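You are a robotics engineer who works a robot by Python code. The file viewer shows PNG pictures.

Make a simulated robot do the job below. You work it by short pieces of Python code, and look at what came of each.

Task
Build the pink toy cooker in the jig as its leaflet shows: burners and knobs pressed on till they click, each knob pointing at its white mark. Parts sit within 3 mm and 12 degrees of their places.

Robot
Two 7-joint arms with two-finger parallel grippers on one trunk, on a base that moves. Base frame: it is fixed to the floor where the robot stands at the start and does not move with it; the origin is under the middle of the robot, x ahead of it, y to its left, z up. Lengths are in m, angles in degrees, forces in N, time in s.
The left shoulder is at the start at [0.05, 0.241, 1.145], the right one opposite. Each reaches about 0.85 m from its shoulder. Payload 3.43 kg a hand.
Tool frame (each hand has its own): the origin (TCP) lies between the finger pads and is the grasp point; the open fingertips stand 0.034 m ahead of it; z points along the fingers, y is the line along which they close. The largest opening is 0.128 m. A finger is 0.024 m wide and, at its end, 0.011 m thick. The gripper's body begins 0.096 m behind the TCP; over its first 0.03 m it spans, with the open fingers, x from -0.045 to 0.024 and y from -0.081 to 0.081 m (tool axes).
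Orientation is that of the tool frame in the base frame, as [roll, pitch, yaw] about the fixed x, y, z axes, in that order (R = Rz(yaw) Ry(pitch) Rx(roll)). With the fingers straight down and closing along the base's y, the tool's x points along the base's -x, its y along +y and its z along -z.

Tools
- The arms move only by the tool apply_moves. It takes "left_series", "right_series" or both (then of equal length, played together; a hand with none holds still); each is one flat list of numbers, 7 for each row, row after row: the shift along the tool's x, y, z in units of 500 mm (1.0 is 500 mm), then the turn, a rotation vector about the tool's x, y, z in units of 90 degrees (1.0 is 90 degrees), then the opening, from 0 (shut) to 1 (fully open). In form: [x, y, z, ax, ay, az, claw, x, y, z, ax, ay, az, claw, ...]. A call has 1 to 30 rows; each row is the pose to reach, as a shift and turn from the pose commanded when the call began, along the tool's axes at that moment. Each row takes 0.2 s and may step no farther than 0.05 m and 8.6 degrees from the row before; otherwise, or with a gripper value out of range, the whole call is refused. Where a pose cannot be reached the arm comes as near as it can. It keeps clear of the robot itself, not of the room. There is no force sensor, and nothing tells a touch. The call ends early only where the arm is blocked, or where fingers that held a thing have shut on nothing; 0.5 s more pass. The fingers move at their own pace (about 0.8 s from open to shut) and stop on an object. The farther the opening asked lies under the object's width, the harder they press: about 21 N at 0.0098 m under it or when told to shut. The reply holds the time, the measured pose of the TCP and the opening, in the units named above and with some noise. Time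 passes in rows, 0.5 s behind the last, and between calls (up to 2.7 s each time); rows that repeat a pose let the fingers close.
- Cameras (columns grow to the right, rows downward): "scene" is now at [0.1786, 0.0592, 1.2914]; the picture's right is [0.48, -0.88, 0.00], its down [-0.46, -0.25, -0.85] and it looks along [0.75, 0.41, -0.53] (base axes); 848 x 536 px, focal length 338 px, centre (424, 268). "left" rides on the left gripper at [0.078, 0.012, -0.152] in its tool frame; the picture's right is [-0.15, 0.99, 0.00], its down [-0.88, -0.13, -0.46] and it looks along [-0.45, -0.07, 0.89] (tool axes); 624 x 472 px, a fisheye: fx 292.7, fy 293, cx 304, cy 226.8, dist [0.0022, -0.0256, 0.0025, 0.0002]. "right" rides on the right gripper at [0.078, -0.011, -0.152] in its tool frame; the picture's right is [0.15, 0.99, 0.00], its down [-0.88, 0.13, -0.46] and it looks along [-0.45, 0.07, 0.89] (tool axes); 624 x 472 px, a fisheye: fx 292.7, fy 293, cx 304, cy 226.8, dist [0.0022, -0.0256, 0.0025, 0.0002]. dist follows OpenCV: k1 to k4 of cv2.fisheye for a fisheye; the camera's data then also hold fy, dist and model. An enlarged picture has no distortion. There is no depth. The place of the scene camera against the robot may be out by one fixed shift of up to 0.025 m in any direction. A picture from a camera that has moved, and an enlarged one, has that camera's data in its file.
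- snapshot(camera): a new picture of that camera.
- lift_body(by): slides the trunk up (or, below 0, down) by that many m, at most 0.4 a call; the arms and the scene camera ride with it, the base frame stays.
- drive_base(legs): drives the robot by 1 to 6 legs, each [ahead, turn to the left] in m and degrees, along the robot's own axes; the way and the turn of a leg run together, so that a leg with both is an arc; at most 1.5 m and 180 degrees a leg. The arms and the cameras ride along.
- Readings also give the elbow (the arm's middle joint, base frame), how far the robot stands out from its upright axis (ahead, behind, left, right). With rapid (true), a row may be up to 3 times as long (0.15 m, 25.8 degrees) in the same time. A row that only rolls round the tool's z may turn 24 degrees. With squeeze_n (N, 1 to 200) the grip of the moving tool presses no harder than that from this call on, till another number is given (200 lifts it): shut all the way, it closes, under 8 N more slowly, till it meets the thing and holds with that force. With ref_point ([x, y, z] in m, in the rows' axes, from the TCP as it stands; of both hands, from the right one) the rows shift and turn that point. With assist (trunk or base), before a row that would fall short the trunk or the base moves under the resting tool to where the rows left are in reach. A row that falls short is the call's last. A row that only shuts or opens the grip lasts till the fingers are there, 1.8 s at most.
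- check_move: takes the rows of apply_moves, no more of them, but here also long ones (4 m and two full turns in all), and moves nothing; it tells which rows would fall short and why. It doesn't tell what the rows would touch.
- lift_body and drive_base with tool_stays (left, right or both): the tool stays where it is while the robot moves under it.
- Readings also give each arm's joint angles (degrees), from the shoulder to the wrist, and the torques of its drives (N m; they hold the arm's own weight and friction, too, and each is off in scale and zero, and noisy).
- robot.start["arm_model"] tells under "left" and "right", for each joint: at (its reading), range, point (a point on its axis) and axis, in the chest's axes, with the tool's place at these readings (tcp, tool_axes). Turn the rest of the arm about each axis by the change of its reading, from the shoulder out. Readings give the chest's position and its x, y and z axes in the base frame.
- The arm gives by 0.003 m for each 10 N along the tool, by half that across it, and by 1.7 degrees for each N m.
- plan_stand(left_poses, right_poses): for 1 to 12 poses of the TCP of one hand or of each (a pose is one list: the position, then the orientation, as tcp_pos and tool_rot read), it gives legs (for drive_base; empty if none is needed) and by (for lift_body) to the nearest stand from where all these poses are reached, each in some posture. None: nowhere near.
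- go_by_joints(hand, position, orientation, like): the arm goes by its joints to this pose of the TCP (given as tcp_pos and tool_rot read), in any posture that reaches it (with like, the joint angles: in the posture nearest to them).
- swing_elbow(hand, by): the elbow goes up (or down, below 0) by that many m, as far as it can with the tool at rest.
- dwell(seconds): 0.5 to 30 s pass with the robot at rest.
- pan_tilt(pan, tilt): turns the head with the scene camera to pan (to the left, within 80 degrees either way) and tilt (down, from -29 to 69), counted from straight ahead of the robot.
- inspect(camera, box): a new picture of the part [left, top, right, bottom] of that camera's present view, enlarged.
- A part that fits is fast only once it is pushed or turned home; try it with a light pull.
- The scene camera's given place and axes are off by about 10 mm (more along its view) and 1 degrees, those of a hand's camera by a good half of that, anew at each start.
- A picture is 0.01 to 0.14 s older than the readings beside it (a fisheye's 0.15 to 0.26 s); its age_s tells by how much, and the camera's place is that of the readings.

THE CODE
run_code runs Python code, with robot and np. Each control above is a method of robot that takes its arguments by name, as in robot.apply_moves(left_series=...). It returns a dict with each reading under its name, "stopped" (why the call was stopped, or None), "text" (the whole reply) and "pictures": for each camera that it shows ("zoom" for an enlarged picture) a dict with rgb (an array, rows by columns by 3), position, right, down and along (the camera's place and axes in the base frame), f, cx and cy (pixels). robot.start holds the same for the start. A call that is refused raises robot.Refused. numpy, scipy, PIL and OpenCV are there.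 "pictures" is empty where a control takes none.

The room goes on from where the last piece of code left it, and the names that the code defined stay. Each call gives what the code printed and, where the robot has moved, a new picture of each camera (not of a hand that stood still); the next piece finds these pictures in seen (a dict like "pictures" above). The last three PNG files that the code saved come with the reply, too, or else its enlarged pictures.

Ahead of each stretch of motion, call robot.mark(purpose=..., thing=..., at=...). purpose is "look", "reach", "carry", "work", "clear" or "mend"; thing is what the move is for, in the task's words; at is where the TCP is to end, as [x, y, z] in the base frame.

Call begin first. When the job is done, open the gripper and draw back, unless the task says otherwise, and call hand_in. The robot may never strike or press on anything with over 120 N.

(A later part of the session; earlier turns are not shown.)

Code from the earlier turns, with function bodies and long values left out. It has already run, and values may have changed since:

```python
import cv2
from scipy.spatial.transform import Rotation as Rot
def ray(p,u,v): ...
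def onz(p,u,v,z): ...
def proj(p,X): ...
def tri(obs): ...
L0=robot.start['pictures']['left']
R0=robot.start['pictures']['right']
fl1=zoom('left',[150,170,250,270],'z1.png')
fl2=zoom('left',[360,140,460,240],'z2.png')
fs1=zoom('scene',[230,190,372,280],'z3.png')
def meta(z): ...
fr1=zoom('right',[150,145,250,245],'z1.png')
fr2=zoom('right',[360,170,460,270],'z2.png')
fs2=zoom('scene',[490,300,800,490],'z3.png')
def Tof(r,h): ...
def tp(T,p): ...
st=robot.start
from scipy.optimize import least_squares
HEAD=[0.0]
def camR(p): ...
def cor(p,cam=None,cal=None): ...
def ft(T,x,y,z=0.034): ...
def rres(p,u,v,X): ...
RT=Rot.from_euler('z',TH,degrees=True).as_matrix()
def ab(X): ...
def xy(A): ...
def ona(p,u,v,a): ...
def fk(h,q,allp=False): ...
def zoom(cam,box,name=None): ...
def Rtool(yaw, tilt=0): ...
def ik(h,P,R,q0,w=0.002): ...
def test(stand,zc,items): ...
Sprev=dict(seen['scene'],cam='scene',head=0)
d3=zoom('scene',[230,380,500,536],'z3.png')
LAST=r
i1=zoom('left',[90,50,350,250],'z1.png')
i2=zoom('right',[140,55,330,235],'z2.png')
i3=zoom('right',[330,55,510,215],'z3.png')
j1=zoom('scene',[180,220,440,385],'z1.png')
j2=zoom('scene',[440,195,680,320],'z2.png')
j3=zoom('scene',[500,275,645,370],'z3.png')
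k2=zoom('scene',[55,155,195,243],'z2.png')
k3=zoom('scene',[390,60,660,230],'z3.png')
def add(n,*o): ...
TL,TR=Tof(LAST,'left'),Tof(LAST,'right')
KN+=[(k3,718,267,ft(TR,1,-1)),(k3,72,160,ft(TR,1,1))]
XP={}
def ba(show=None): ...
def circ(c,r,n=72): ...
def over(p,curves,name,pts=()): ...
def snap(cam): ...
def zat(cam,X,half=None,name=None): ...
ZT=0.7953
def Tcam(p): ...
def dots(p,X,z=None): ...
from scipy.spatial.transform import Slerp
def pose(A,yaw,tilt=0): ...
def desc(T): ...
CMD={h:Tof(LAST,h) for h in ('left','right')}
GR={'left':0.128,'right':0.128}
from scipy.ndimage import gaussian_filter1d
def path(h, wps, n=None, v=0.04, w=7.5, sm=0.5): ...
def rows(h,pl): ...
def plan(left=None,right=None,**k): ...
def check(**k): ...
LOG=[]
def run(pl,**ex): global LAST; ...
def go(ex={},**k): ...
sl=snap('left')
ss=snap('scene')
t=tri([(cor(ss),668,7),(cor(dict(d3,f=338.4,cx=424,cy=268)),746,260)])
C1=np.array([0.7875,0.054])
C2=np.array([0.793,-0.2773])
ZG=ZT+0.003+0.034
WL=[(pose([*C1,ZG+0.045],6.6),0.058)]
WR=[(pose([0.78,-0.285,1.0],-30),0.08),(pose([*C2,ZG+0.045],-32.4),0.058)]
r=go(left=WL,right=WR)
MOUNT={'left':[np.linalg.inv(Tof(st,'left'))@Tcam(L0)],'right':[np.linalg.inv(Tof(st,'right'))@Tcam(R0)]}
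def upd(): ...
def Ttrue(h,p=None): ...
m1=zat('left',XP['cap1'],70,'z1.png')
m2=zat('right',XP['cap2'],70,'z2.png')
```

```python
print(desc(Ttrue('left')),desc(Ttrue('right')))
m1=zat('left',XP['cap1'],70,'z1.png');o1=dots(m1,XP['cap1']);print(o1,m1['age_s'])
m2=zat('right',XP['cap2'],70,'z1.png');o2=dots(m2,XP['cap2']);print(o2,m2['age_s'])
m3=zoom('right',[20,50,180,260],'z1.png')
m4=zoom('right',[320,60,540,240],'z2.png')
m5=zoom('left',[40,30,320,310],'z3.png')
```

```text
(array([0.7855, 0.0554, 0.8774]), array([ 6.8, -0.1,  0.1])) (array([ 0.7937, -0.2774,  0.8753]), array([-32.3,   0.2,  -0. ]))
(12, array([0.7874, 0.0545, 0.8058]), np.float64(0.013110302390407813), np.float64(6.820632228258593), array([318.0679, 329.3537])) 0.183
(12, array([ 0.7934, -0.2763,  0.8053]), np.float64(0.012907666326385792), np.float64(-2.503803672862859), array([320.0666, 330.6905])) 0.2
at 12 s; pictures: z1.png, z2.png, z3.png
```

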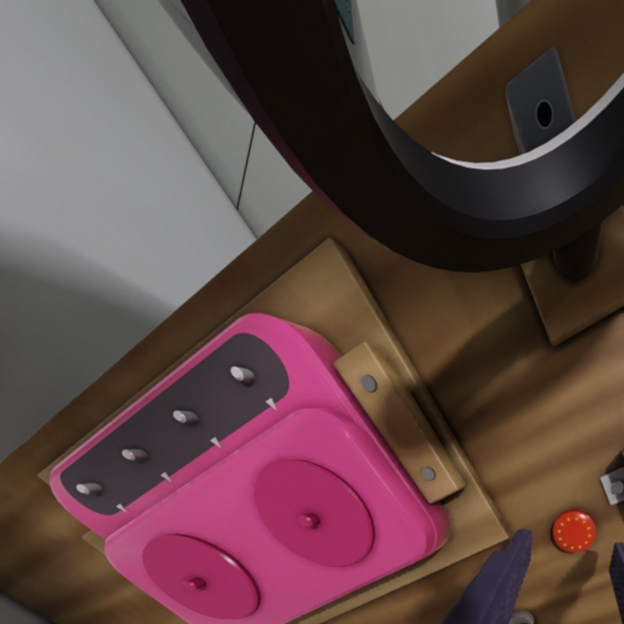

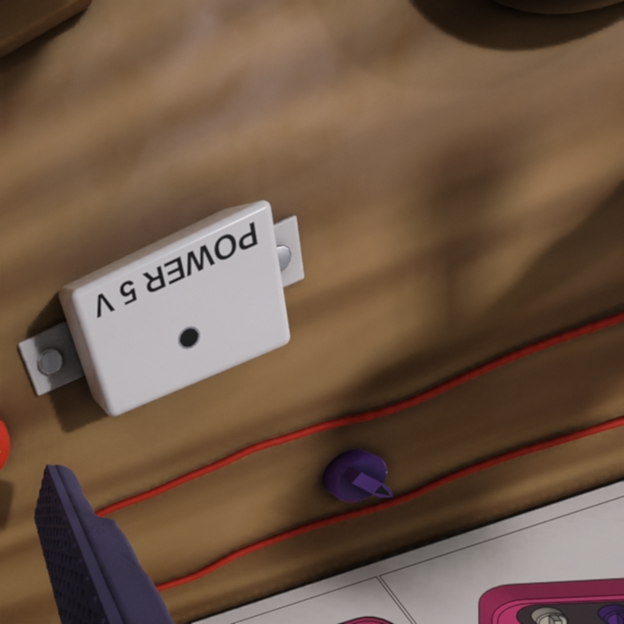

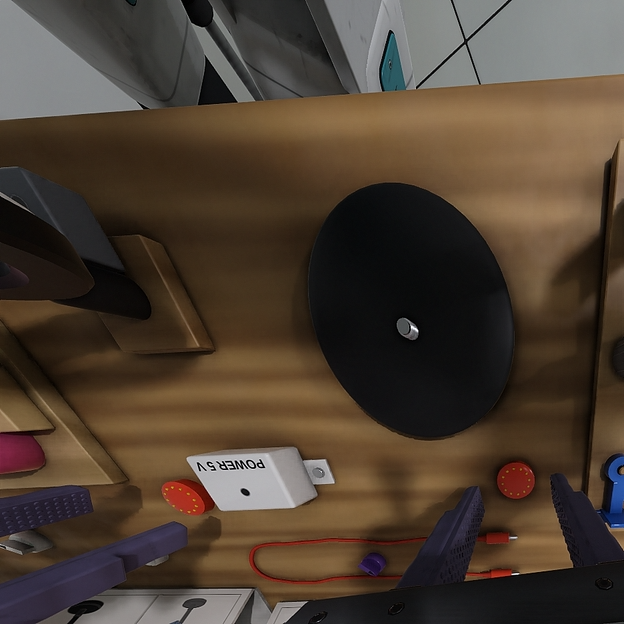

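```python
add('cap1',(m1,*o1[4]));add('cap2',(m2,*o2[4]),(m5,183,498))
add('plug1',(m1,327,606));add('bolt2',(m2,515,124),(m4,50,362));add('hole',(m4,189,337),(m5,245,492));add('bolt',(m5,318,472));add('screw',(m5,403.5,327))
add('pt',(m4,394,497));add('pb',(m4,357,478));add('jb',(m3,369,383));add('jb2',(m3,428,473.5))
add('peg1',(m3,304,521));add('peg2',(m3,188,584));add('st1',(m3,236,373));add('st2',(m3,178.5,416));add('st3',(m3,127,454));add('st4',(m3,82,488))
add('m1',(m3,278,410));add('m2',(m3,222,448));add('m3',(m3,173,482));add('m4',(m3,128,512))
def setKN(off):
    global KN
    def F(h,p,x,y,w=0.128): return tp(Ttrue(h,p),[x*0.012,y*(w/2+off),0.034])
    l,r_='left','right'
    KN=[(fl1,386,180,F(l,L0,1,-1)),(fl1,438,342,F(l,L0,-1,-1)),(fl2,175,211,F(l,L0,1,1)),(fl2,177,378,F(l,L0,-1,1)),
    (fr1,382,207,F(r_,R0,1,-1)),(fr1,384,380,F(r_,R0,-1,-1)),(fr2,196,198,F(r_,R0,1,1)),(fr2,144,356,F(r_,R0,-1,1)),
    (fs1,214,323,F(l,L0,1,1)),(fs1,294,285,F(l,L0,-1,1)),(fs1,644,474,F(l,L0,1,-1)),(fs2,676,434,F(r_,R0,1,-1)),(fs2,657,348,F(r_,R0,-1,-1)),(fs2,63,194,F(r_,R0,1,1)),
    (k3,718,267,F(r_,i2,1,-1)),(k3,72,160,F(r_,i2,1,1)),
    (m1,131,351,F(l,m1,1,-1,0.0573)),(m1,491,294,F(l,m1,1,1,0.0573)),(m2,131,319,F(r_,m2,1,-1,0.0571)),(m2,505,371,F(r_,m2,1,1,0.0571))]
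for off in (0,0.0005,0.001):
    setKN(off);ba(['cap1','cap2','peg1'])
```

```text
96.2 {'scene': array([-0.0027, -0.0062,  0.0061, -0.0102, -0.0091, -0.0053, -0.0014,
        0.0023, -0.0107]), 'left': array([0.0024, 0.0067, 0.003 , 0.0038, 0.0003, 0.0102]), 'right': array([ 0.0001,  0.0029,  0.0066, -0.0001,  0.0075,  0.0038])} [0.0056 0.0024 0.0022 0.0011 0.001  0.0009 0.0023 0.0053 0.003  0.0003
 0.0003 0.0005 0.0011 0.0009 0.0008 0.0003 0.0002 0.0005 0.0007 0.0008
 0.0008]
KN [0.3 0.3 0.4 1.  0.6 0.3 0.7 0.5 0.5 1.7 1.7 0.7 1.4 0.9 0.3 2.2 0.8 0.7
 1.6 1. ]
cap1 [0.7867 0.0546 0.8061] [0.4 0.5 1.1] [0.4 0.6 0.7 1.1 1.3 0.4 0.3]
cap2 [ 0.7921 -0.2759  0.8047] [0.5 0.4 0.9] [0.4 1.2 0.9 1.  0.7]
peg1 [ 0.7008 -0.4229  0.8532] [0.6 0.5 0.9] [0.7 0.3 1.4 2.3 0.3]
89.2 {'scene': array([-0.0026, -0.0054,  0.0055, -0.0094, -0.0087, -0.0051, -0.0014,
        0.0026, -0.0099]), 'left': array([ 0.0025,  0.0069,  0.0019,  0.0036, -0.    ,  0.0105]), 'right': array([ 0.0001,  0.003 ,  0.0053, -0.    ,  0.0074,  0.0042])} [0.0056 0.0024 0.0022 0.0011 0.001  0.0009 0.0023 0.0052 0.003  0.0003
 0.0003 0.0005 0.0011 0.0009 0.0008 0.0003 0.0002 0.0005 0.0007 0.0008
 0.0008]
KN [0.3 0.1 0.3 0.8 0.5 0.3 0.7 0.5 0.3 1.5 1.1 0.8 1.4 0.4 0.1 1.9 0.5 0.3
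 1.3 0.8]
cap1 [0.7863 0.0546 0.8073] [0.4 0.5 1.1] [0.4 0.5 0.8 1.1 1.3 0.4 0.3]
cap2 [ 0.7916 -0.2757  0.8059] [0.5 0.4 0.9] [0.4 1.2 0.9 1.  0.7]
peg1 [ 0.7002 -0.4227  0.8542] [0.6 0.5 0.9] [0.7 0.2 1.4 2.2 0.3]
86.5 {'scene': array([-0.0025, -0.0047,  0.005 , -0.0086, -0.0084, -0.0048, -0.0013,
        0.003 , -0.0091]), 'left': array([ 0.0026,  0.007 ,  0.0009,  0.0034, -0.0004,  0.0109]), 'right': array([0.0001, 0.0031, 0.0041, 0.    , 0.0073, 0.0045])} [0.0056 0.0024 0.0022 0.0011 0.001  0.0009 0.0023 0.0052 0.003  0.0003
 0.0003 0.0005 0.0011 0.0009 0.0008 0.0003 0.0002 0.0005 0.0007 0.0008
 0.0008]
KN [0.3 0.1 0.1 0.6 0.4 0.2 0.7 0.6 0.4 1.2 0.9 0.8 1.5 0.3 0.5 1.8 0.4 0.1
 1.  0.6]
cap1 [0.786  0.0546 0.8084] [0.4 0.5 1.1] [0.4 0.4 0.8 1.  1.2 0.4 0.3]
cap2 [ 0.7911 -0.2756  0.8071] [0.5 0.4 0.9] [0.4 1.2 0.9 1.1 0.8]
peg1 [ 0.6997 -0.4226  0.8553] [0.6 0.5 0.9] [0.8 0.2 1.5 2.1 0.3]
at 12 s; pictures: none, as the robot has not moved
```

```python
ZT=0.797;ZG=ZT+0.003+0.034
def sync(*hs):
    for h in hs or ('left','right'): CMD[h]=Ttrue(h)
sync()
o1=dots(m1,[*XP['cap1'][:2],0.8075]);o2=dots(m2,[*XP['cap2'][:2],0.8075]);print(o1,o2)
C1=o1[1][:2];C2=o2[1][:2]
robot.mark(purpose='reach',thing='red burners',at=xy([*C2,ZG]).tolist())
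pl=plan(left=[(pose([*C1,ZG],6.8),0.052)],right=[(pose([*C2,ZG],-32.4),0.052)],n=4)
for h in pl: pl[h].append((pl[h][-1][0],0.0))
r=run(pl);upd()
print(desc(Ttrue('left')),desc(Ttrue('right')))
n1=zat('left',XP['cap1'],70,'z1.png');print(dots(n1,XP['cap1']))
n2=zat('right',XP['cap2'],70,'z2.png');print(dots(n2,XP['cap2']))
n3=zat('scene',XP['cap2'],60,'z3.png')
```

```text
(12, array([0.7865, 0.0547, 0.8075]), np.float64(0.013035493792678968), np.float64(6.70870320450157), array([318.0708, 329.3484])) (12, array([ 0.792 , -0.2752,  0.8075]), np.float64(0.012900182976356471), np.float64(-2.5748711486221882), array([320.0684, 330.6854]))
left t 14.5 cmd [0.7865 0.0547 0.834 ] [ 6.8 -0.   0. ] is [0.7865 0.0546 0.8353] [ 6.7 -0.1  0.1] w 0.0347 elbow [0.617 0.266 1.205] q [55.3, 93.7, -84.9, 121.7, 75.3, -64.1, 62.1] tq [4.4, 6.29, 5.38, 1.5, 0.03, -0.04, 0.03] chest [ 0.351  -0.2221  1.2047]
right t 14.5 cmd [ 0.792  -0.2752  0.834 ] [-32.4  -0.    0. ] is [ 0.7901 -0.2755  0.8351] [-32.4  -0.5   0. ] w 0.0344 elbow [ 0.605 -0.497  1.156] q [81.9, -14.2, -106.7, 61.3, -89.4, 73.4, -94.9] tq [19.15, 0.66, 5.45, -0.01, 0.07, -0.04, -0.17] chest [ 0.351  -0.2221  1.2047]
(array([0.787 , 0.0546, 0.8346]), array([ 6.8, -0.2,  0.2])) (array([ 0.7912, -0.2766,  0.8339]), array([-32.3,  -0.5,   0.1]))
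(12, array([0.7863, 0.0543, 0.8084]), np.float64(0.013001236369144098), np.float64(6.821460586923984), array([311.63  , 324.0693]))
(11, array([ 0.7899, -0.2776,  0.8071]), np.float64(0.012788522507723001), np.float64(-2.554853407351018), array([297.8571, 318.2865]))
at 15 s; pictures: scene, right, left, z1.png, z2.png, z3.png
```

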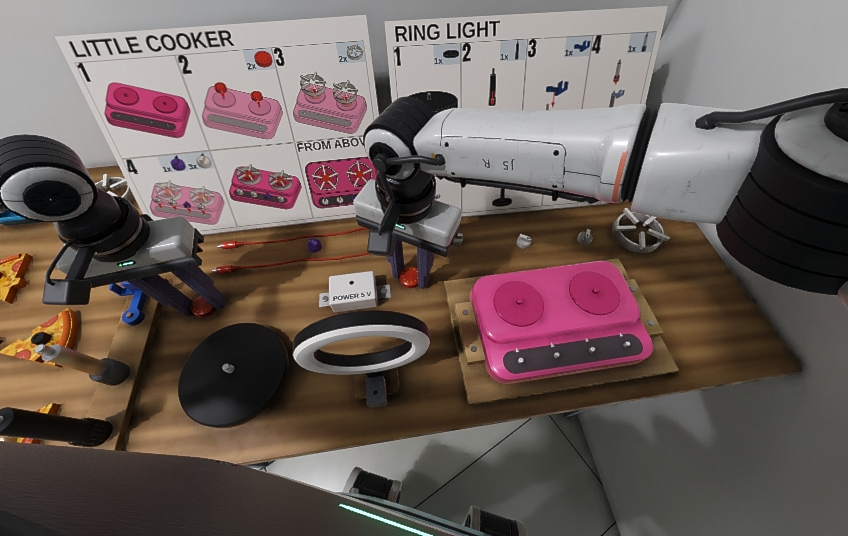

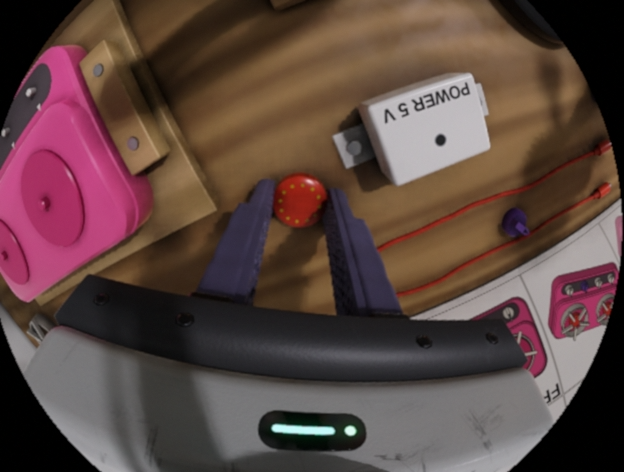

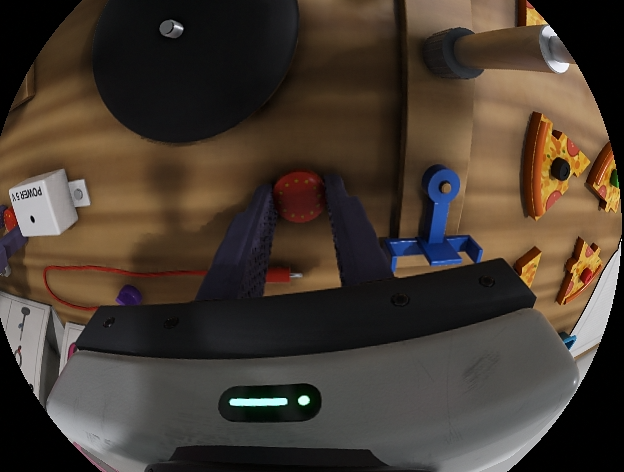

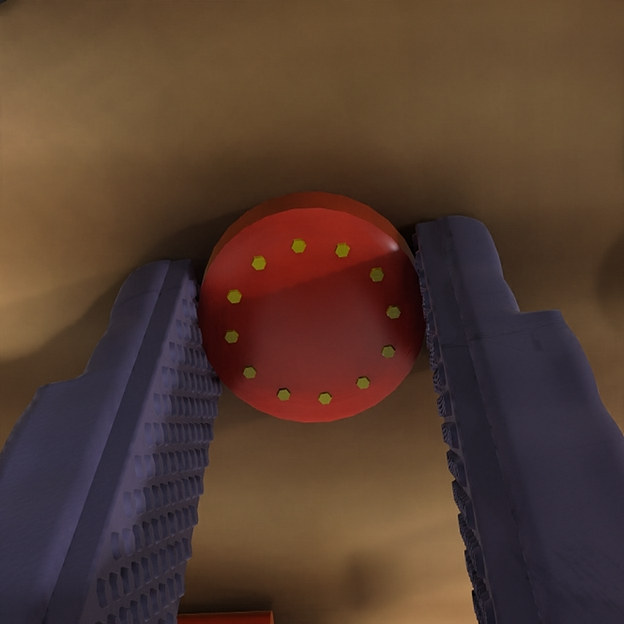

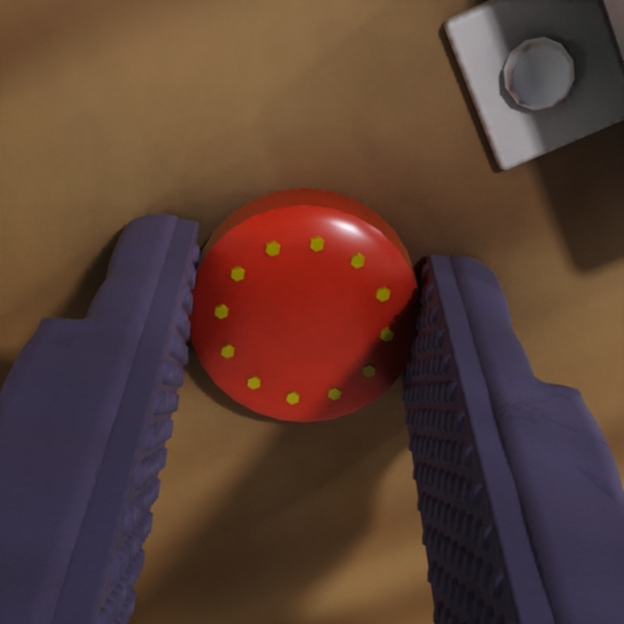

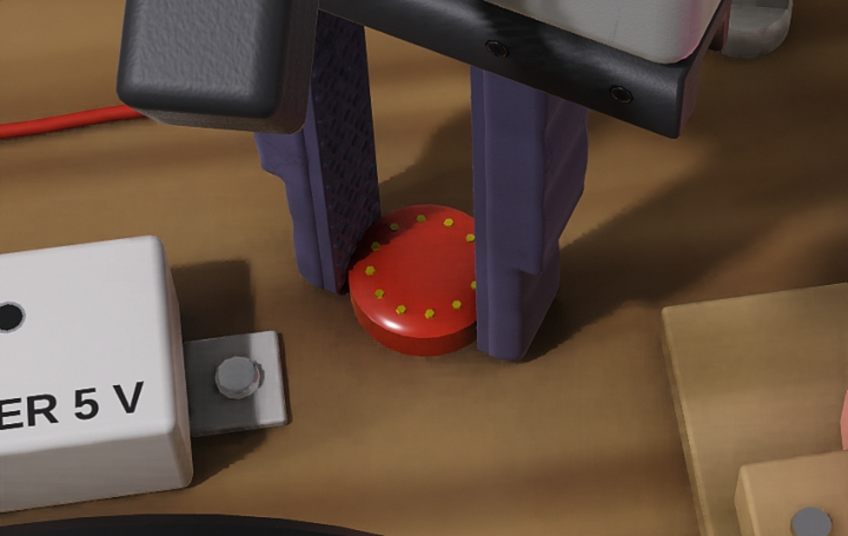

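```python
P1=ab(XP['peg1']);P2=ab(XP['peg2']);print(P1,P2)
ZD=0.8485
WR=[(pose([0.785,-0.285,0.925],-32),0),(pose([0.705,-0.52,0.935],-30),0),(pose([*P2[:2],0.903],-30),0)]
WL=[(pose([0.79,0.045,0.92],5),0),(pose([0.80,-0.15,0.96],0),0)]
check(left=WL,right=WR)
robot.mark(purpose='carry',thing='right red burner',at=xy([*P2[:2],ZD+0.037]).tolist())
r=go(left=WL,right=WR);upd()
print(desc(Ttrue('left')),desc(Ttrue('right')))
n1=zat('right',XP['peg2'],75)
n2=zat('scene',XP['peg2'],60)
over(n1,[circ([*P2[:2],ZD],0.035)],'z1.png');over(n2,[circ([*P2[:2],ZD],0.035)],'z2.png')
n3=zoom('right',[180,0,520,260],'z3.png')
```

```text
[ 0.6997 -0.4226  0.8553] [ 0.6998 -0.5374  0.8551]
[11, 11] every row is in reach
left t 17.3 cmd [ 0.8  -0.15  0.96] [ 0. -0.  0.] is [ 0.7998 -0.1513  0.9596] [-0.2  0.1 -0.2] w 0.0347 elbow [0.751 0.144 1.162] q [74.0, 59.1, -73.1, 121.6, 84.5, -96.7, 84.6] tq [9.89, 1.42, 5.96, 1.27, -0.07, -0.09, 0.02] chest [ 0.3511 -0.222   1.2045]
right t 17.3 cmd [ 0.6998 -0.5374  0.903 ] [-30.  -0.   0.] is [ 0.6977 -0.5375  0.9038] [-30.2  -0.3  -0.2] w 0.0344 elbow [ 0.472 -0.72   1.216] q [93.6, 35.6, -106.3, 102.4, -89.9, 75.8, -107.1] tq [19.15, 1.02, 6.05, -0.22, 0.12, 0.06, -0.13] chest [ 0.3511 -0.222   1.2045]
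(array([ 0.8004, -0.1518,  0.9605]), array([-0.2,  0.1, -0.2])) (array([ 0.6987, -0.5368,  0.9045]), array([-30.1,  -0.2,  -0.2]))
at 17 s; pictures: scene, right, left, z1.png, z2.png, z3.png
```

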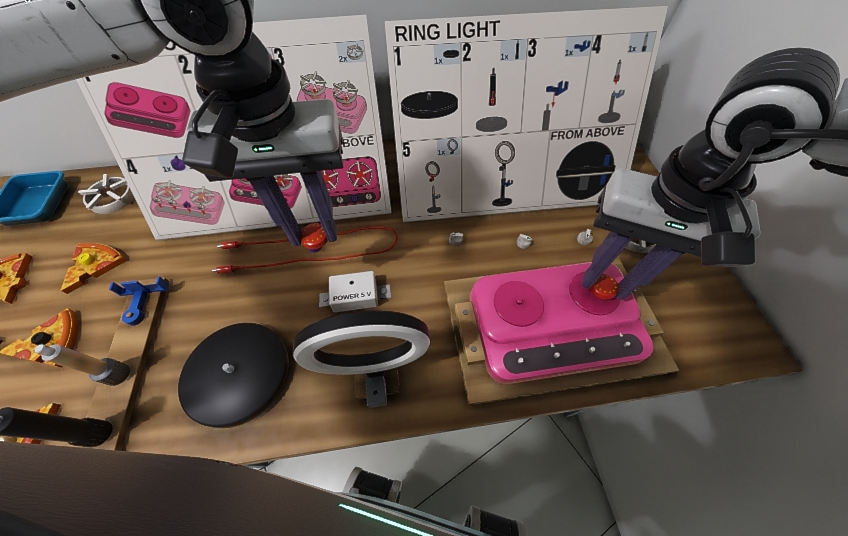

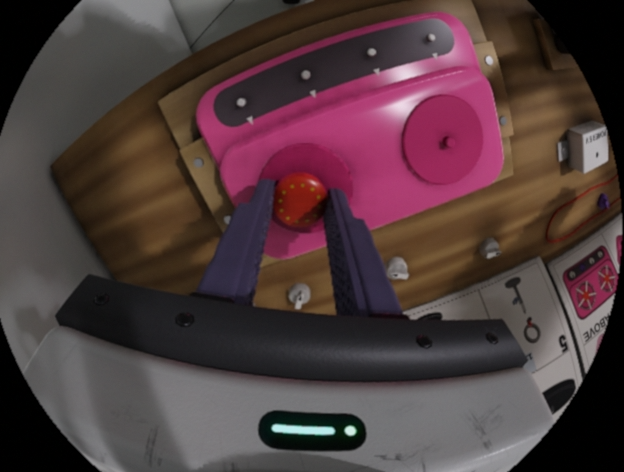

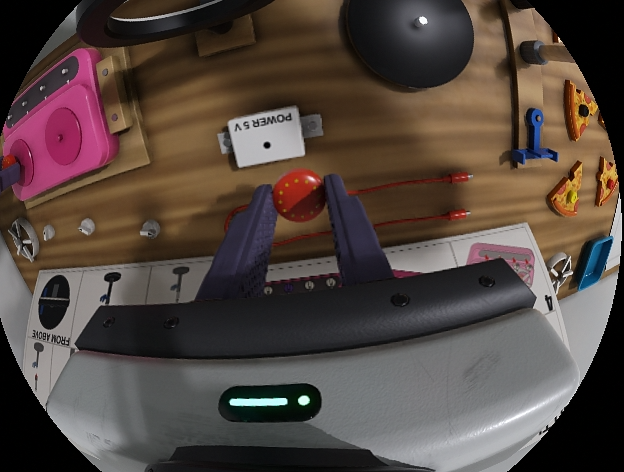

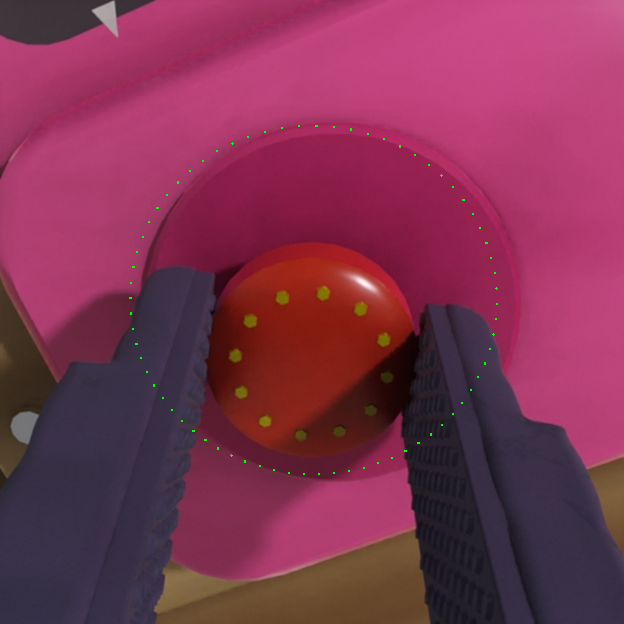

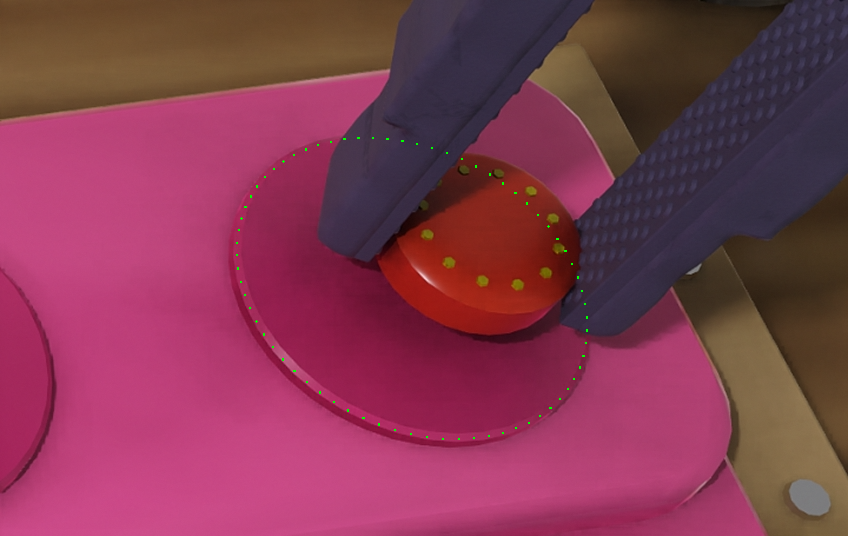

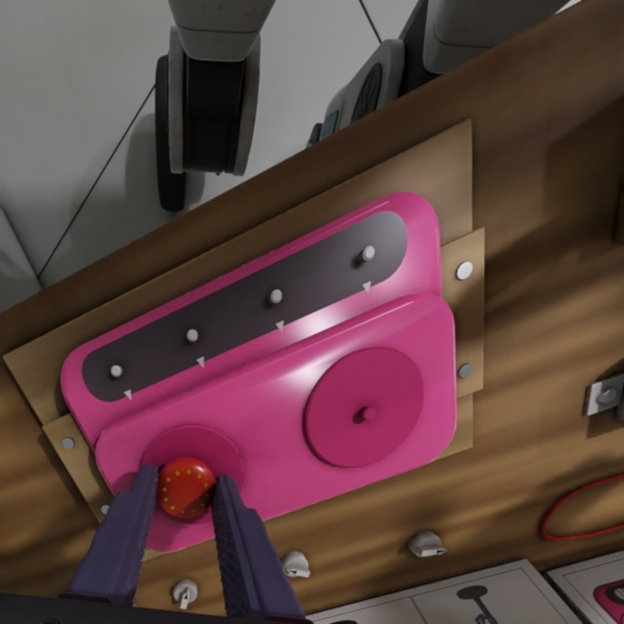

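```python
print(desc(Ttrue('left')),desc(Ttrue('right')),n1['age_s'])
n1=zat('right',XP['peg2'],75);print(n1['age_s'])
n2=zat('scene',XP['peg2'],60)
over(n1,[circ([*P2[:2],ZD],0.035)],'z1.png');over(n2,[circ([*P2[:2],ZD],0.035)],'z2.png')
n3=zoom('right',[180,0,520,260]);over(n3,[],'z3.png',[XP[k] for k in 'st1 st2 st3 st4 peg1 jb jb2 jb3 jb4 bolt2 w1t w2t'.split()])
```

```text
(array([ 0.8004, -0.1518,  0.9605]), array([-0.2,  0.1, -0.2])) (array([ 0.6987, -0.5368,  0.9045]), array([-30.1,  -0.2,  -0.2])) 0.201
0.201
at 17 s; pictures: z1.png, z2.png, z3.png
```

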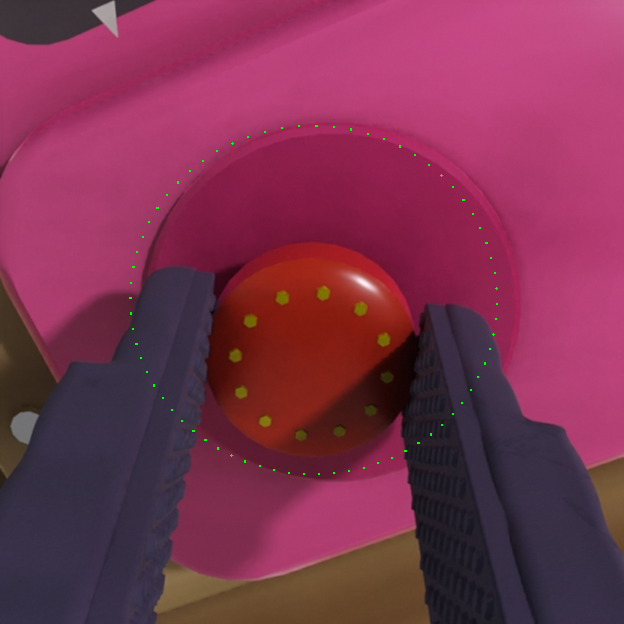

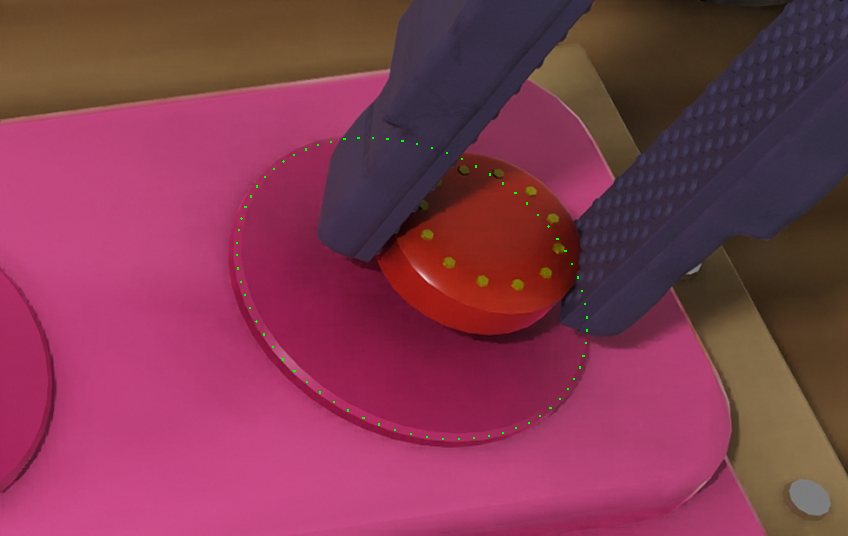

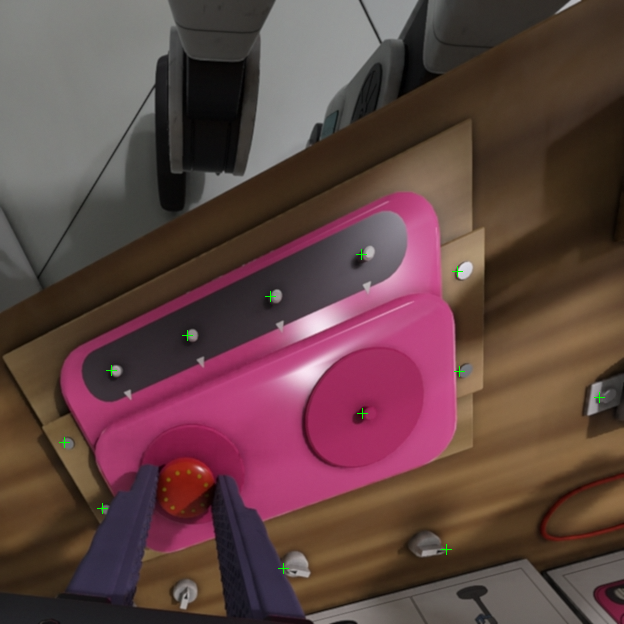

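```python
def dotpix(p,X):
    im=p['rgb'].astype(int);m=((im[...,1]>0.55*im[...,0])&(im[...,2]<0.5*im[...,1])&(im[...,0]>45)).astype(np.uint8)
    n,lab,stt,cen=cv2.connectedComponentsWithStats(m);q=cor(p);out=[]
    for i in range(1,n):
        Y=onz(q,*cen[i],X[2])
        if 40<stt[i,4]<600 and 0.009<np.linalg.norm(Y-X)<0.017: out.append(cen[i])
    return np.array(out)
def fitring(obs,X0,r=0.01296,fixz=False):
    def f(x):
        z=X0[2] if fixz else x[2]
        return np.concatenate([[np.linalg.norm(onz(cor(p),u,v,z)[:2]-x[:2])-r for u,v in px] for p,px in obs])*1000
    s=least_squares(f,X0,x_scale=0.001);return s.x,np.round(s.fun.std(),2),len(s.fun)
def inv(T): return np.linalg.inv(T)
T=Ttrue('right');X0=tp(T,[0,0,0.027])
a_=fitring([(n1,dotpix(n1,X0))],X0);print('hand',ab(a_[0]),tp(inv(T),a_[0]),a_[1:])
b_=fitring([(n2,dotpix(n2,X0))],a_[0],fixz=True);print('scene',ab(b_[0]),b_[1:])
c_=fitring([(n1,dotpix(n1,X0)),(n2,dotpix(n2,X0))],a_[0]);print('both',ab(c_[0]),tp(inv(T),c_[0]),c_[1:],n2['age_s'])
```

```text
hand [ 0.6989 -0.5373  0.8774] [-0.0005 -0.0002  0.0271] (np.float64(0.05), 12)
scene [ 0.6971 -0.5397  0.8774] (np.float64(0.03), 10)
both [ 0.6967 -0.537   0.8807] [ 0.0015 -0.001   0.0238] (np.float64(0.73), 22) 0.109
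at 17 s; pictures: none, as the robot has not moved
```

```python
from scipy.ndimage import map_coordinates,gaussian_filter
def fitdisc(p,c,r0=0.0345,z=None,name=None,win=0.005):
    q=cor(p);im=gaussian_filter(p['rgb'].astype(float),(1,1,0));c=np.array(c[:2],float);z=z or ZD
    for it,wn in enumerate((win,0.003,0.002)):
        E=[]
        for t in np.linspace(0,2*np.pi,120,endpoint=False):
            rr=np.arange(r0-wn,r0+wn,0.0001);A=np.stack([c[0]+rr*np.cos(t),c[1]+rr*np.sin(t),0*rr+z],1);uv=proj(q,xy(A))
            col=np.stack([map_coordinates(im[...,k],[uv[:,1],uv[:,0]],order=1) for k in range(3)],1)
            pink=(col[:,0]>1.25*col[:,2])&(col[:,2]>1.3*col[:,1])
            if pink.mean()<0.97: continue
            g=np.gradient(np.log(col[:,1]+5)+np.log(col[:,2]+5));i=np.argmax(g[2:-2])+2
            if g[i]>0.015: E.append(A[i,:2])
        E=np.array(E)
        s=least_squares(lambda x:(np.linalg.norm(E-x[:2],axis=1)-x[2])*1000,[*c,r0],loss='soft_l1',f_scale=0.2,x_scale=0.001);c=s.x[:2];r0=s.x[2]
    if name: over(p,[circ([*c,z],r0),xy(np.c_[E,np.full(len(E),z)])],name)
    return c,round(r0,4),len(E),round(s.fun.std(),2)
print(fitdisc(n1,P2+[0.0016,0.0028,0],name='z1.png'),fitdisc(n2,P2,name='z2.png'),fitdisc(j2,P2),fitdisc(j2,P1))
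print(ab(onz(cor(j3),561,84,0.8555)),ab(onz(cor(j3),126.5,144,0.8555)))
```

```text
(array([ 0.7023, -0.5341]), np.float64(0.0354), 83, np.float64(0.81)) (array([ 0.6994, -0.5364]), np.float64(0.0361), 81, np.float64(0.25)) (array([ 0.6994, -0.5364]), np.float64(0.0361), 120, np.float64(0.24)) (array([ 0.6993, -0.4224]), np.float64(0.0362), 120, np.float64(0.19))
[ 0.7001 -0.5376  0.8555] [ 0.6999 -0.4226  0.8555]
at 17 s; pictures: z1.png, z2.png
```

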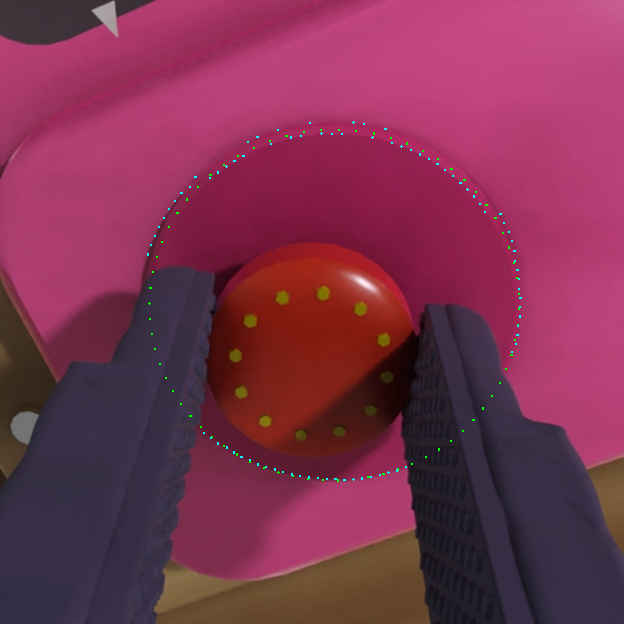

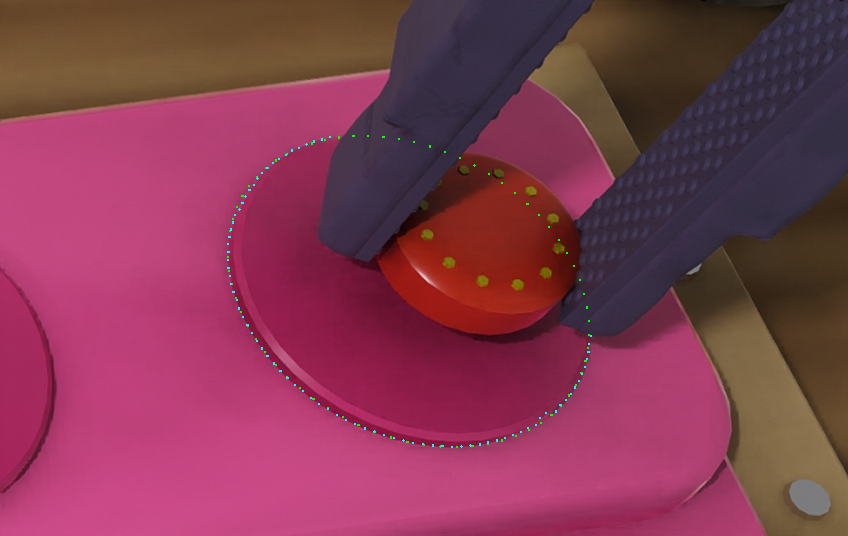

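```python
def sh(h,d,dyaw=0):
    T=CMD[h].copy();T[:3,3]+=xy(d);T[:3,:3]=Rot.from_euler('z',dyaw,degrees=True).as_matrix()@T[:3,:3];return T
PS={'peg1':np.array([0.6999,-0.4226,0.8555]),'peg2':np.array([0.7001,-0.5376,0.8555])}
def capcheck(h,pg):
    T=Ttrue(h);X0=tp(T,[0,0,0.027]);print('true',*desc(T))
    n1=zat(h,XP[pg],75);n2=zat('scene',XP[pg],60,'z2.png')
    a_=fitring([(n1,dotpix(n1,X0))],X0);d=fitdisc(n1,ab(a_[0]),name='z1.png')
    print('hand cap',ab(a_[0]),'in tool',tp(inv(T),a_[0]),a_[1:],'disc',d,'need',d[0]-ab(a_[0])[:2])
    b_=fitring([(n2,dotpix(n2,a_[0]))],a_[0],fixz=True);print('scene cap',ab(b_[0]),b_[1:],'need',(PS[pg]-ab(b_[0]))[:2])
    return n1,n2
r=go(right=[(sh('right',[0.0029,0.0025,-0.008]),0)],n=2);upd()
n1,n2=capcheck('right','peg2')
```

```text
right t 18.1 cmd [ 0.7027 -0.5349  0.895 ] [-30.  -0.   0.] is [ 0.7008 -0.535   0.8968] [-30.4  -0.2  -0.2] w 0.0344 elbow [ 0.478 -0.718  1.212] q [92.7, 34.7, -106.6, 101.5, -90.5, 75.1, -107.0] tq [18.2, 1.15, 6.11, -0.2, 0.1, -0.12, -0.22] chest [ 0.351  -0.2221  1.2045]
true [ 0.7015 -0.5359  0.8974] [-30.2  -0.4  -0.3]
hand cap [ 0.7017 -0.5365  0.8704] in tool [-0.0007 -0.0003  0.027 ] (np.float64(0.02), 11) disc (array([ 0.7024, -0.537 ]), np.float64(0.0352), 84, np.float64(0.78)) need [ 0.0007 -0.0005]
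scene cap [ 0.6993 -0.5363  0.8704] (np.float64(0.03), 10) need [ 0.0008 -0.0013]
at 18 s; pictures: scene, right, z2.png, z1.png
```

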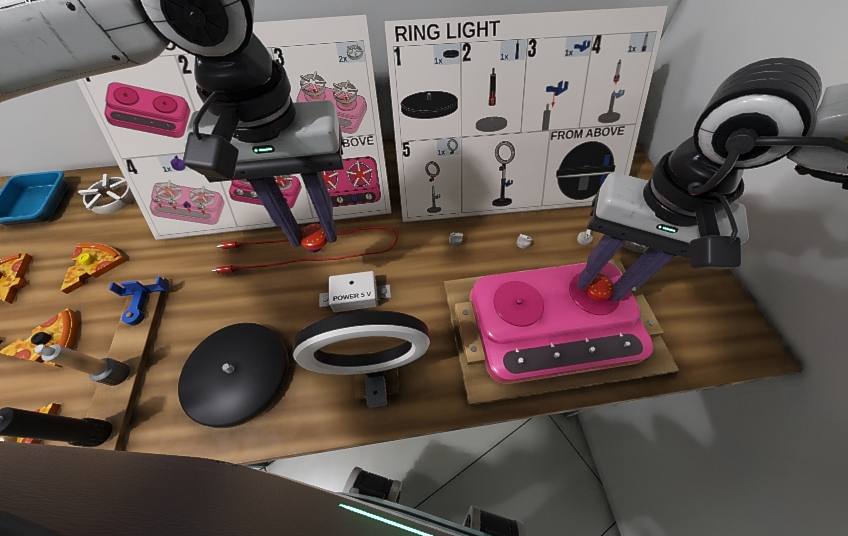

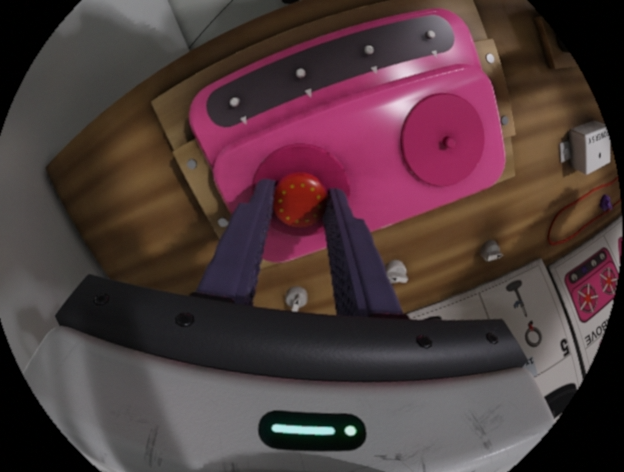

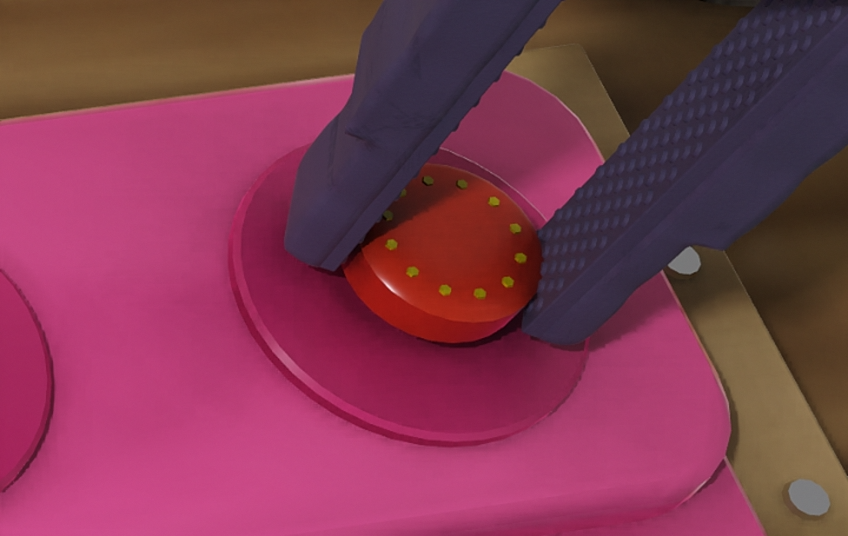

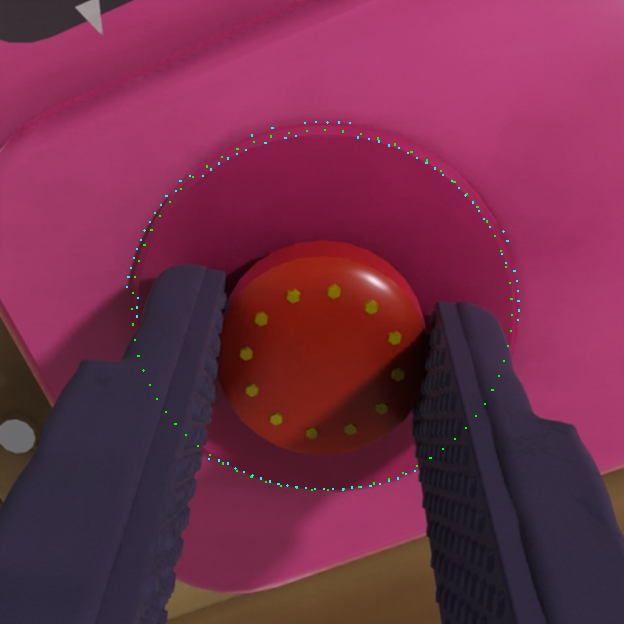

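```python
robot.mark(purpose='work',thing='right red burner',at=xy([*P2[:2],ZD+0.037]).tolist())
A=sh('right',[0.0005,-0.0009,-0.003]);B=sh('right',[0.0005,-0.0009,-0.016])
r=go(right=[(A,0),(B,0)],n=5,sm=0.01);upd()
n1,n2=capcheck('right','peg2')
```

```text
right t 19.1 cmd [ 0.7032 -0.5358  0.879 ] [-30.  -0.   0.] is [ 0.7014 -0.5357  0.8894] [-30.3  -0.3  -0.1] w 0.0344 elbow [ 0.479 -0.717  1.206] q [91.7, 34.4, -106.8, 100.7, -91.2, 74.4, -107.3] tq [10.93, 0.81, 2.69, -1.43, -1.27, -1.05, -0.17] chest [ 0.3485 -0.2211  1.2051]
true [ 0.7004 -0.5348  0.8898] [-30.2  -0.5  -0.1]
hand cap [ 0.7005 -0.5352  0.8628] in tool [-0.0005 -0.0002  0.027 ] (np.float64(0.02), 11) disc (array([ 0.7005, -0.536 ]), np.float64(0.0359), 85, np.float64(0.73)) need [-0.     -0.0008]
scene cap [ 0.6993 -0.5363  0.8628] (np.float64(0.03), 10) need [ 0.0008 -0.0013]
at 19 s; pictures: scene, right, z2.png, z1.png
```

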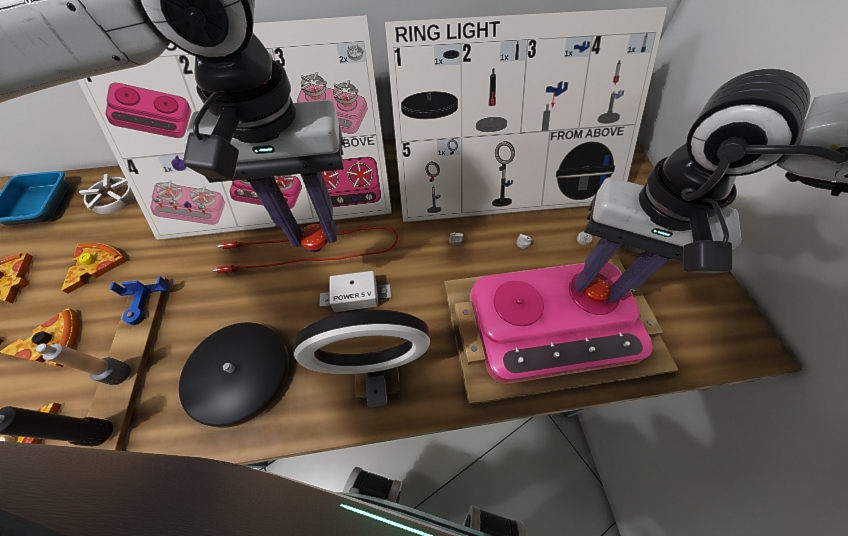

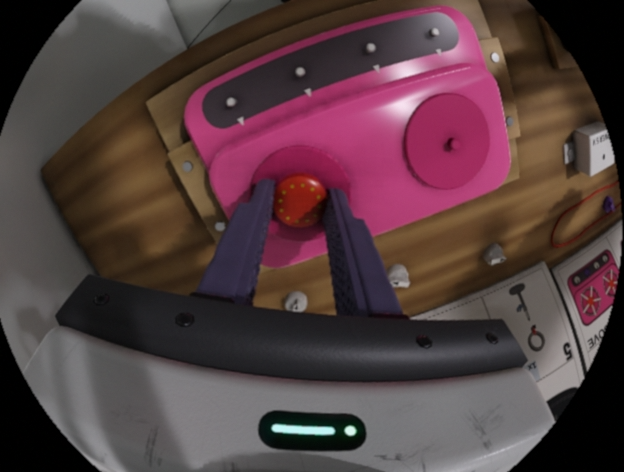

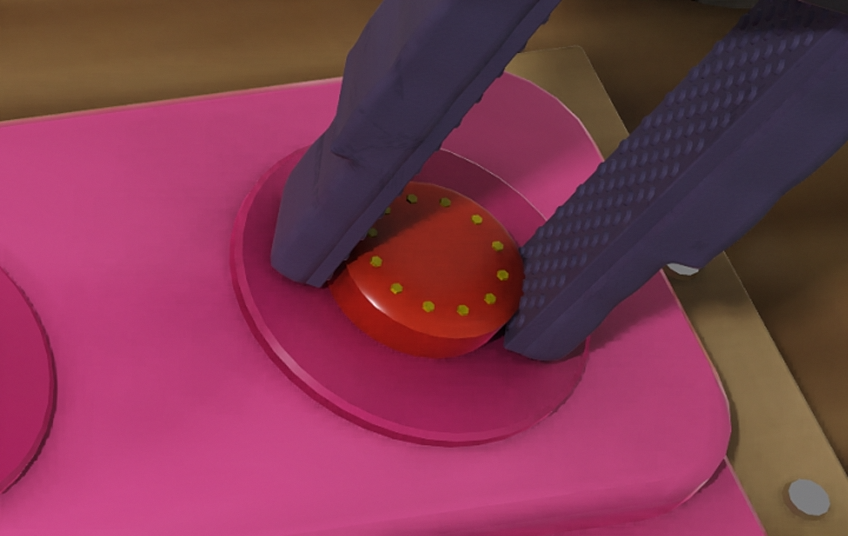

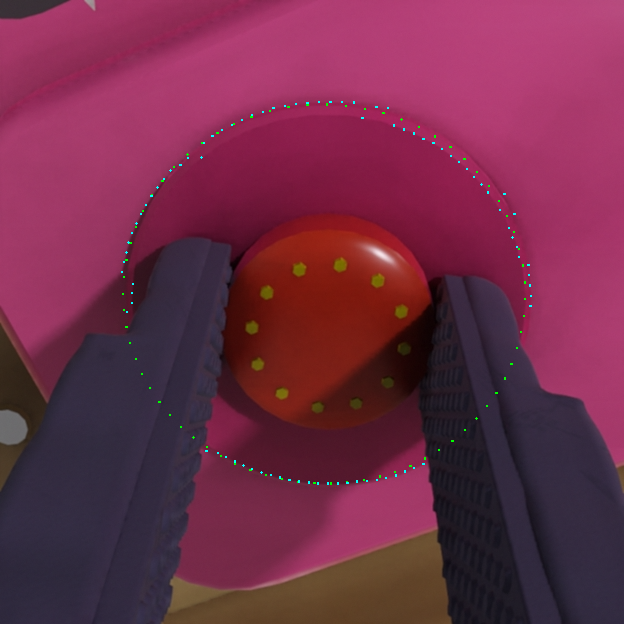

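```python
def force(h,r1,r0):
    q=np.array(r1[h+'_joint angles']);p,_=fk(h,q);J=[]
    for i in range(7):
        d=np.zeros(7);d[i]=0.01;J.append((fk(h,q+d)[0]-p)/np.radians(0.01))
    dt=np.array(r1[h+'_joint torques'])-np.array(r0[h+'_joint torques']);w=np.array([1,1,2,2,5,5,5.])
    F=np.linalg.lstsq(np.array(J)*w[:,None],dt*w,rcond=None)[0]
    return ab(np.array(r1['chest axes']).T@F).round(1)
print(force('right',LOG[-1],LOG[-2]))
s1=zoom('left',[2,135,62,195],'z1.png');print(meta(s1))
def capfit(pg,name='z2.png'):
    p=zat('scene',XP[pg],60);X=xy(PS[pg]+[0,0,0.004]);px=dotpix(p,X);d=fitdisc(p,PS[pg],z=ZD-0.0018)
    best=min(((np.linalg.norm(ab(fitring([(p,px)],np.r_[X[:2],z],fixz=True)[0])[:2]-d[0]),z) for z in np.arange(0.854,0.872,0.0002)))
    over(p,[circ([*d[0],ZD],0.018),circ([*d[0],ZD],0.0345)],name);print('disc',d,'cap top z, miss',best[::-1],len(px))
capfit('peg2')
```

```text
[  6.6  -0.8 -18.5]
{'position': array([0.5979, 0.427 , 1.1137]), 'right': array([-0.6142,  0.7892, -0.0032]), 'down': array([0.7002, 0.5468, 0.459 ]), 'along': array([ 0.364 ,  0.2797, -0.8884]), 'f': 750.7, 'cx': 1458.4, 'cy': 588.0, 'age_s': 0.173, 'rgb': (624, 624, 3), 'cam': 'left', 'head': 22.5}
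disc (array([ 0.7001, -0.5377]), np.float64(0.0363), 87, np.float64(0.57)) cap top z, miss (np.float64(0.8607999999999992), np.float64(0.00015673831865373414)) 10
at 19 s; pictures: z1.png, z2.png
```

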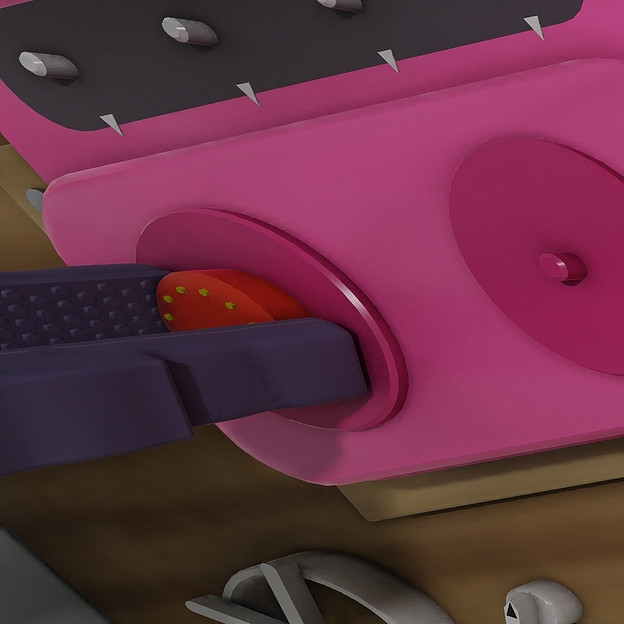

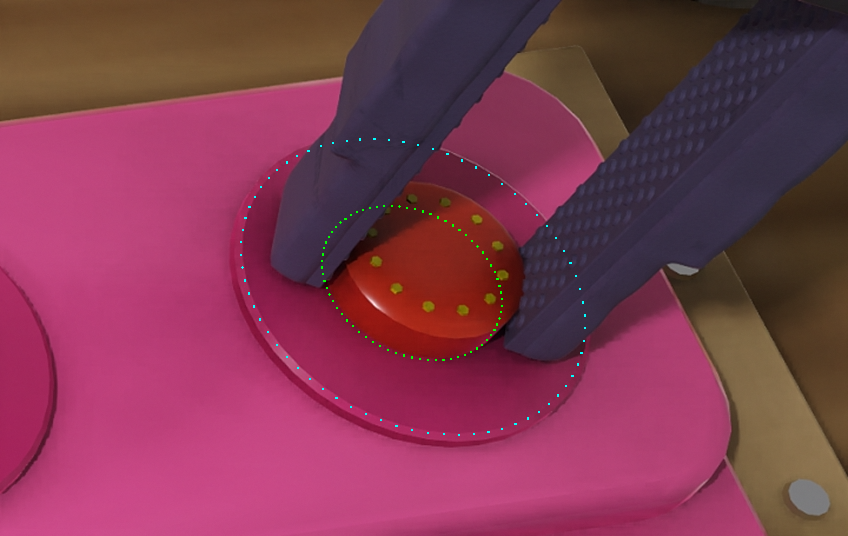

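```python
free=LOG[-2]
r=go(right=[(sh('right',[-0.001,0.0005,-0.006]),0)],n=3,sm=0.01);upd()
print(force('right',LOG[-1],free))
n1,n2=capcheck('right','peg2');capfit('peg2')
```

```text
right t 20.0 cmd [ 0.7022 -0.5353  0.873 ] [-30.  -0.   0.] is [ 0.702  -0.5343  0.8872] [-30.3  -0.   -0.1] w 0.0347 elbow [ 0.478 -0.716  1.206] q [91.5, 34.5, -106.8, 100.9, -91.8, 74.2, -107.1] tq [5.95, 0.45, 0.48, -0.22, -0.49, -1.6, -0.08] chest [ 0.3481 -0.221   1.2049]
[  6.    3.1 -28. ]
true [ 0.7001 -0.5358  0.8881] [-30.2   0.1  -0.1]
hand cap [ 0.6999 -0.5364  0.8631] in tool [-0.0001 -0.0006  0.025 ] (np.float64(0.03), 11) disc (array([ 0.7001, -0.5373]), np.float64(0.0359), 85, np.float64(0.75)) need [ 0.0002 -0.0008]
scene cap [ 0.6995 -0.5359  0.8631] (np.float64(0.04), 10) need [ 0.0006 -0.0017]
disc (array([ 0.7004, -0.5375]), np.float64(0.0363), 87, np.float64(0.44)) cap top z, miss (np.float64(0.8607999999999992), np.float64(0.00015822416069006585)) 10
at 20 s; pictures: scene, z1.png, z2.png
```

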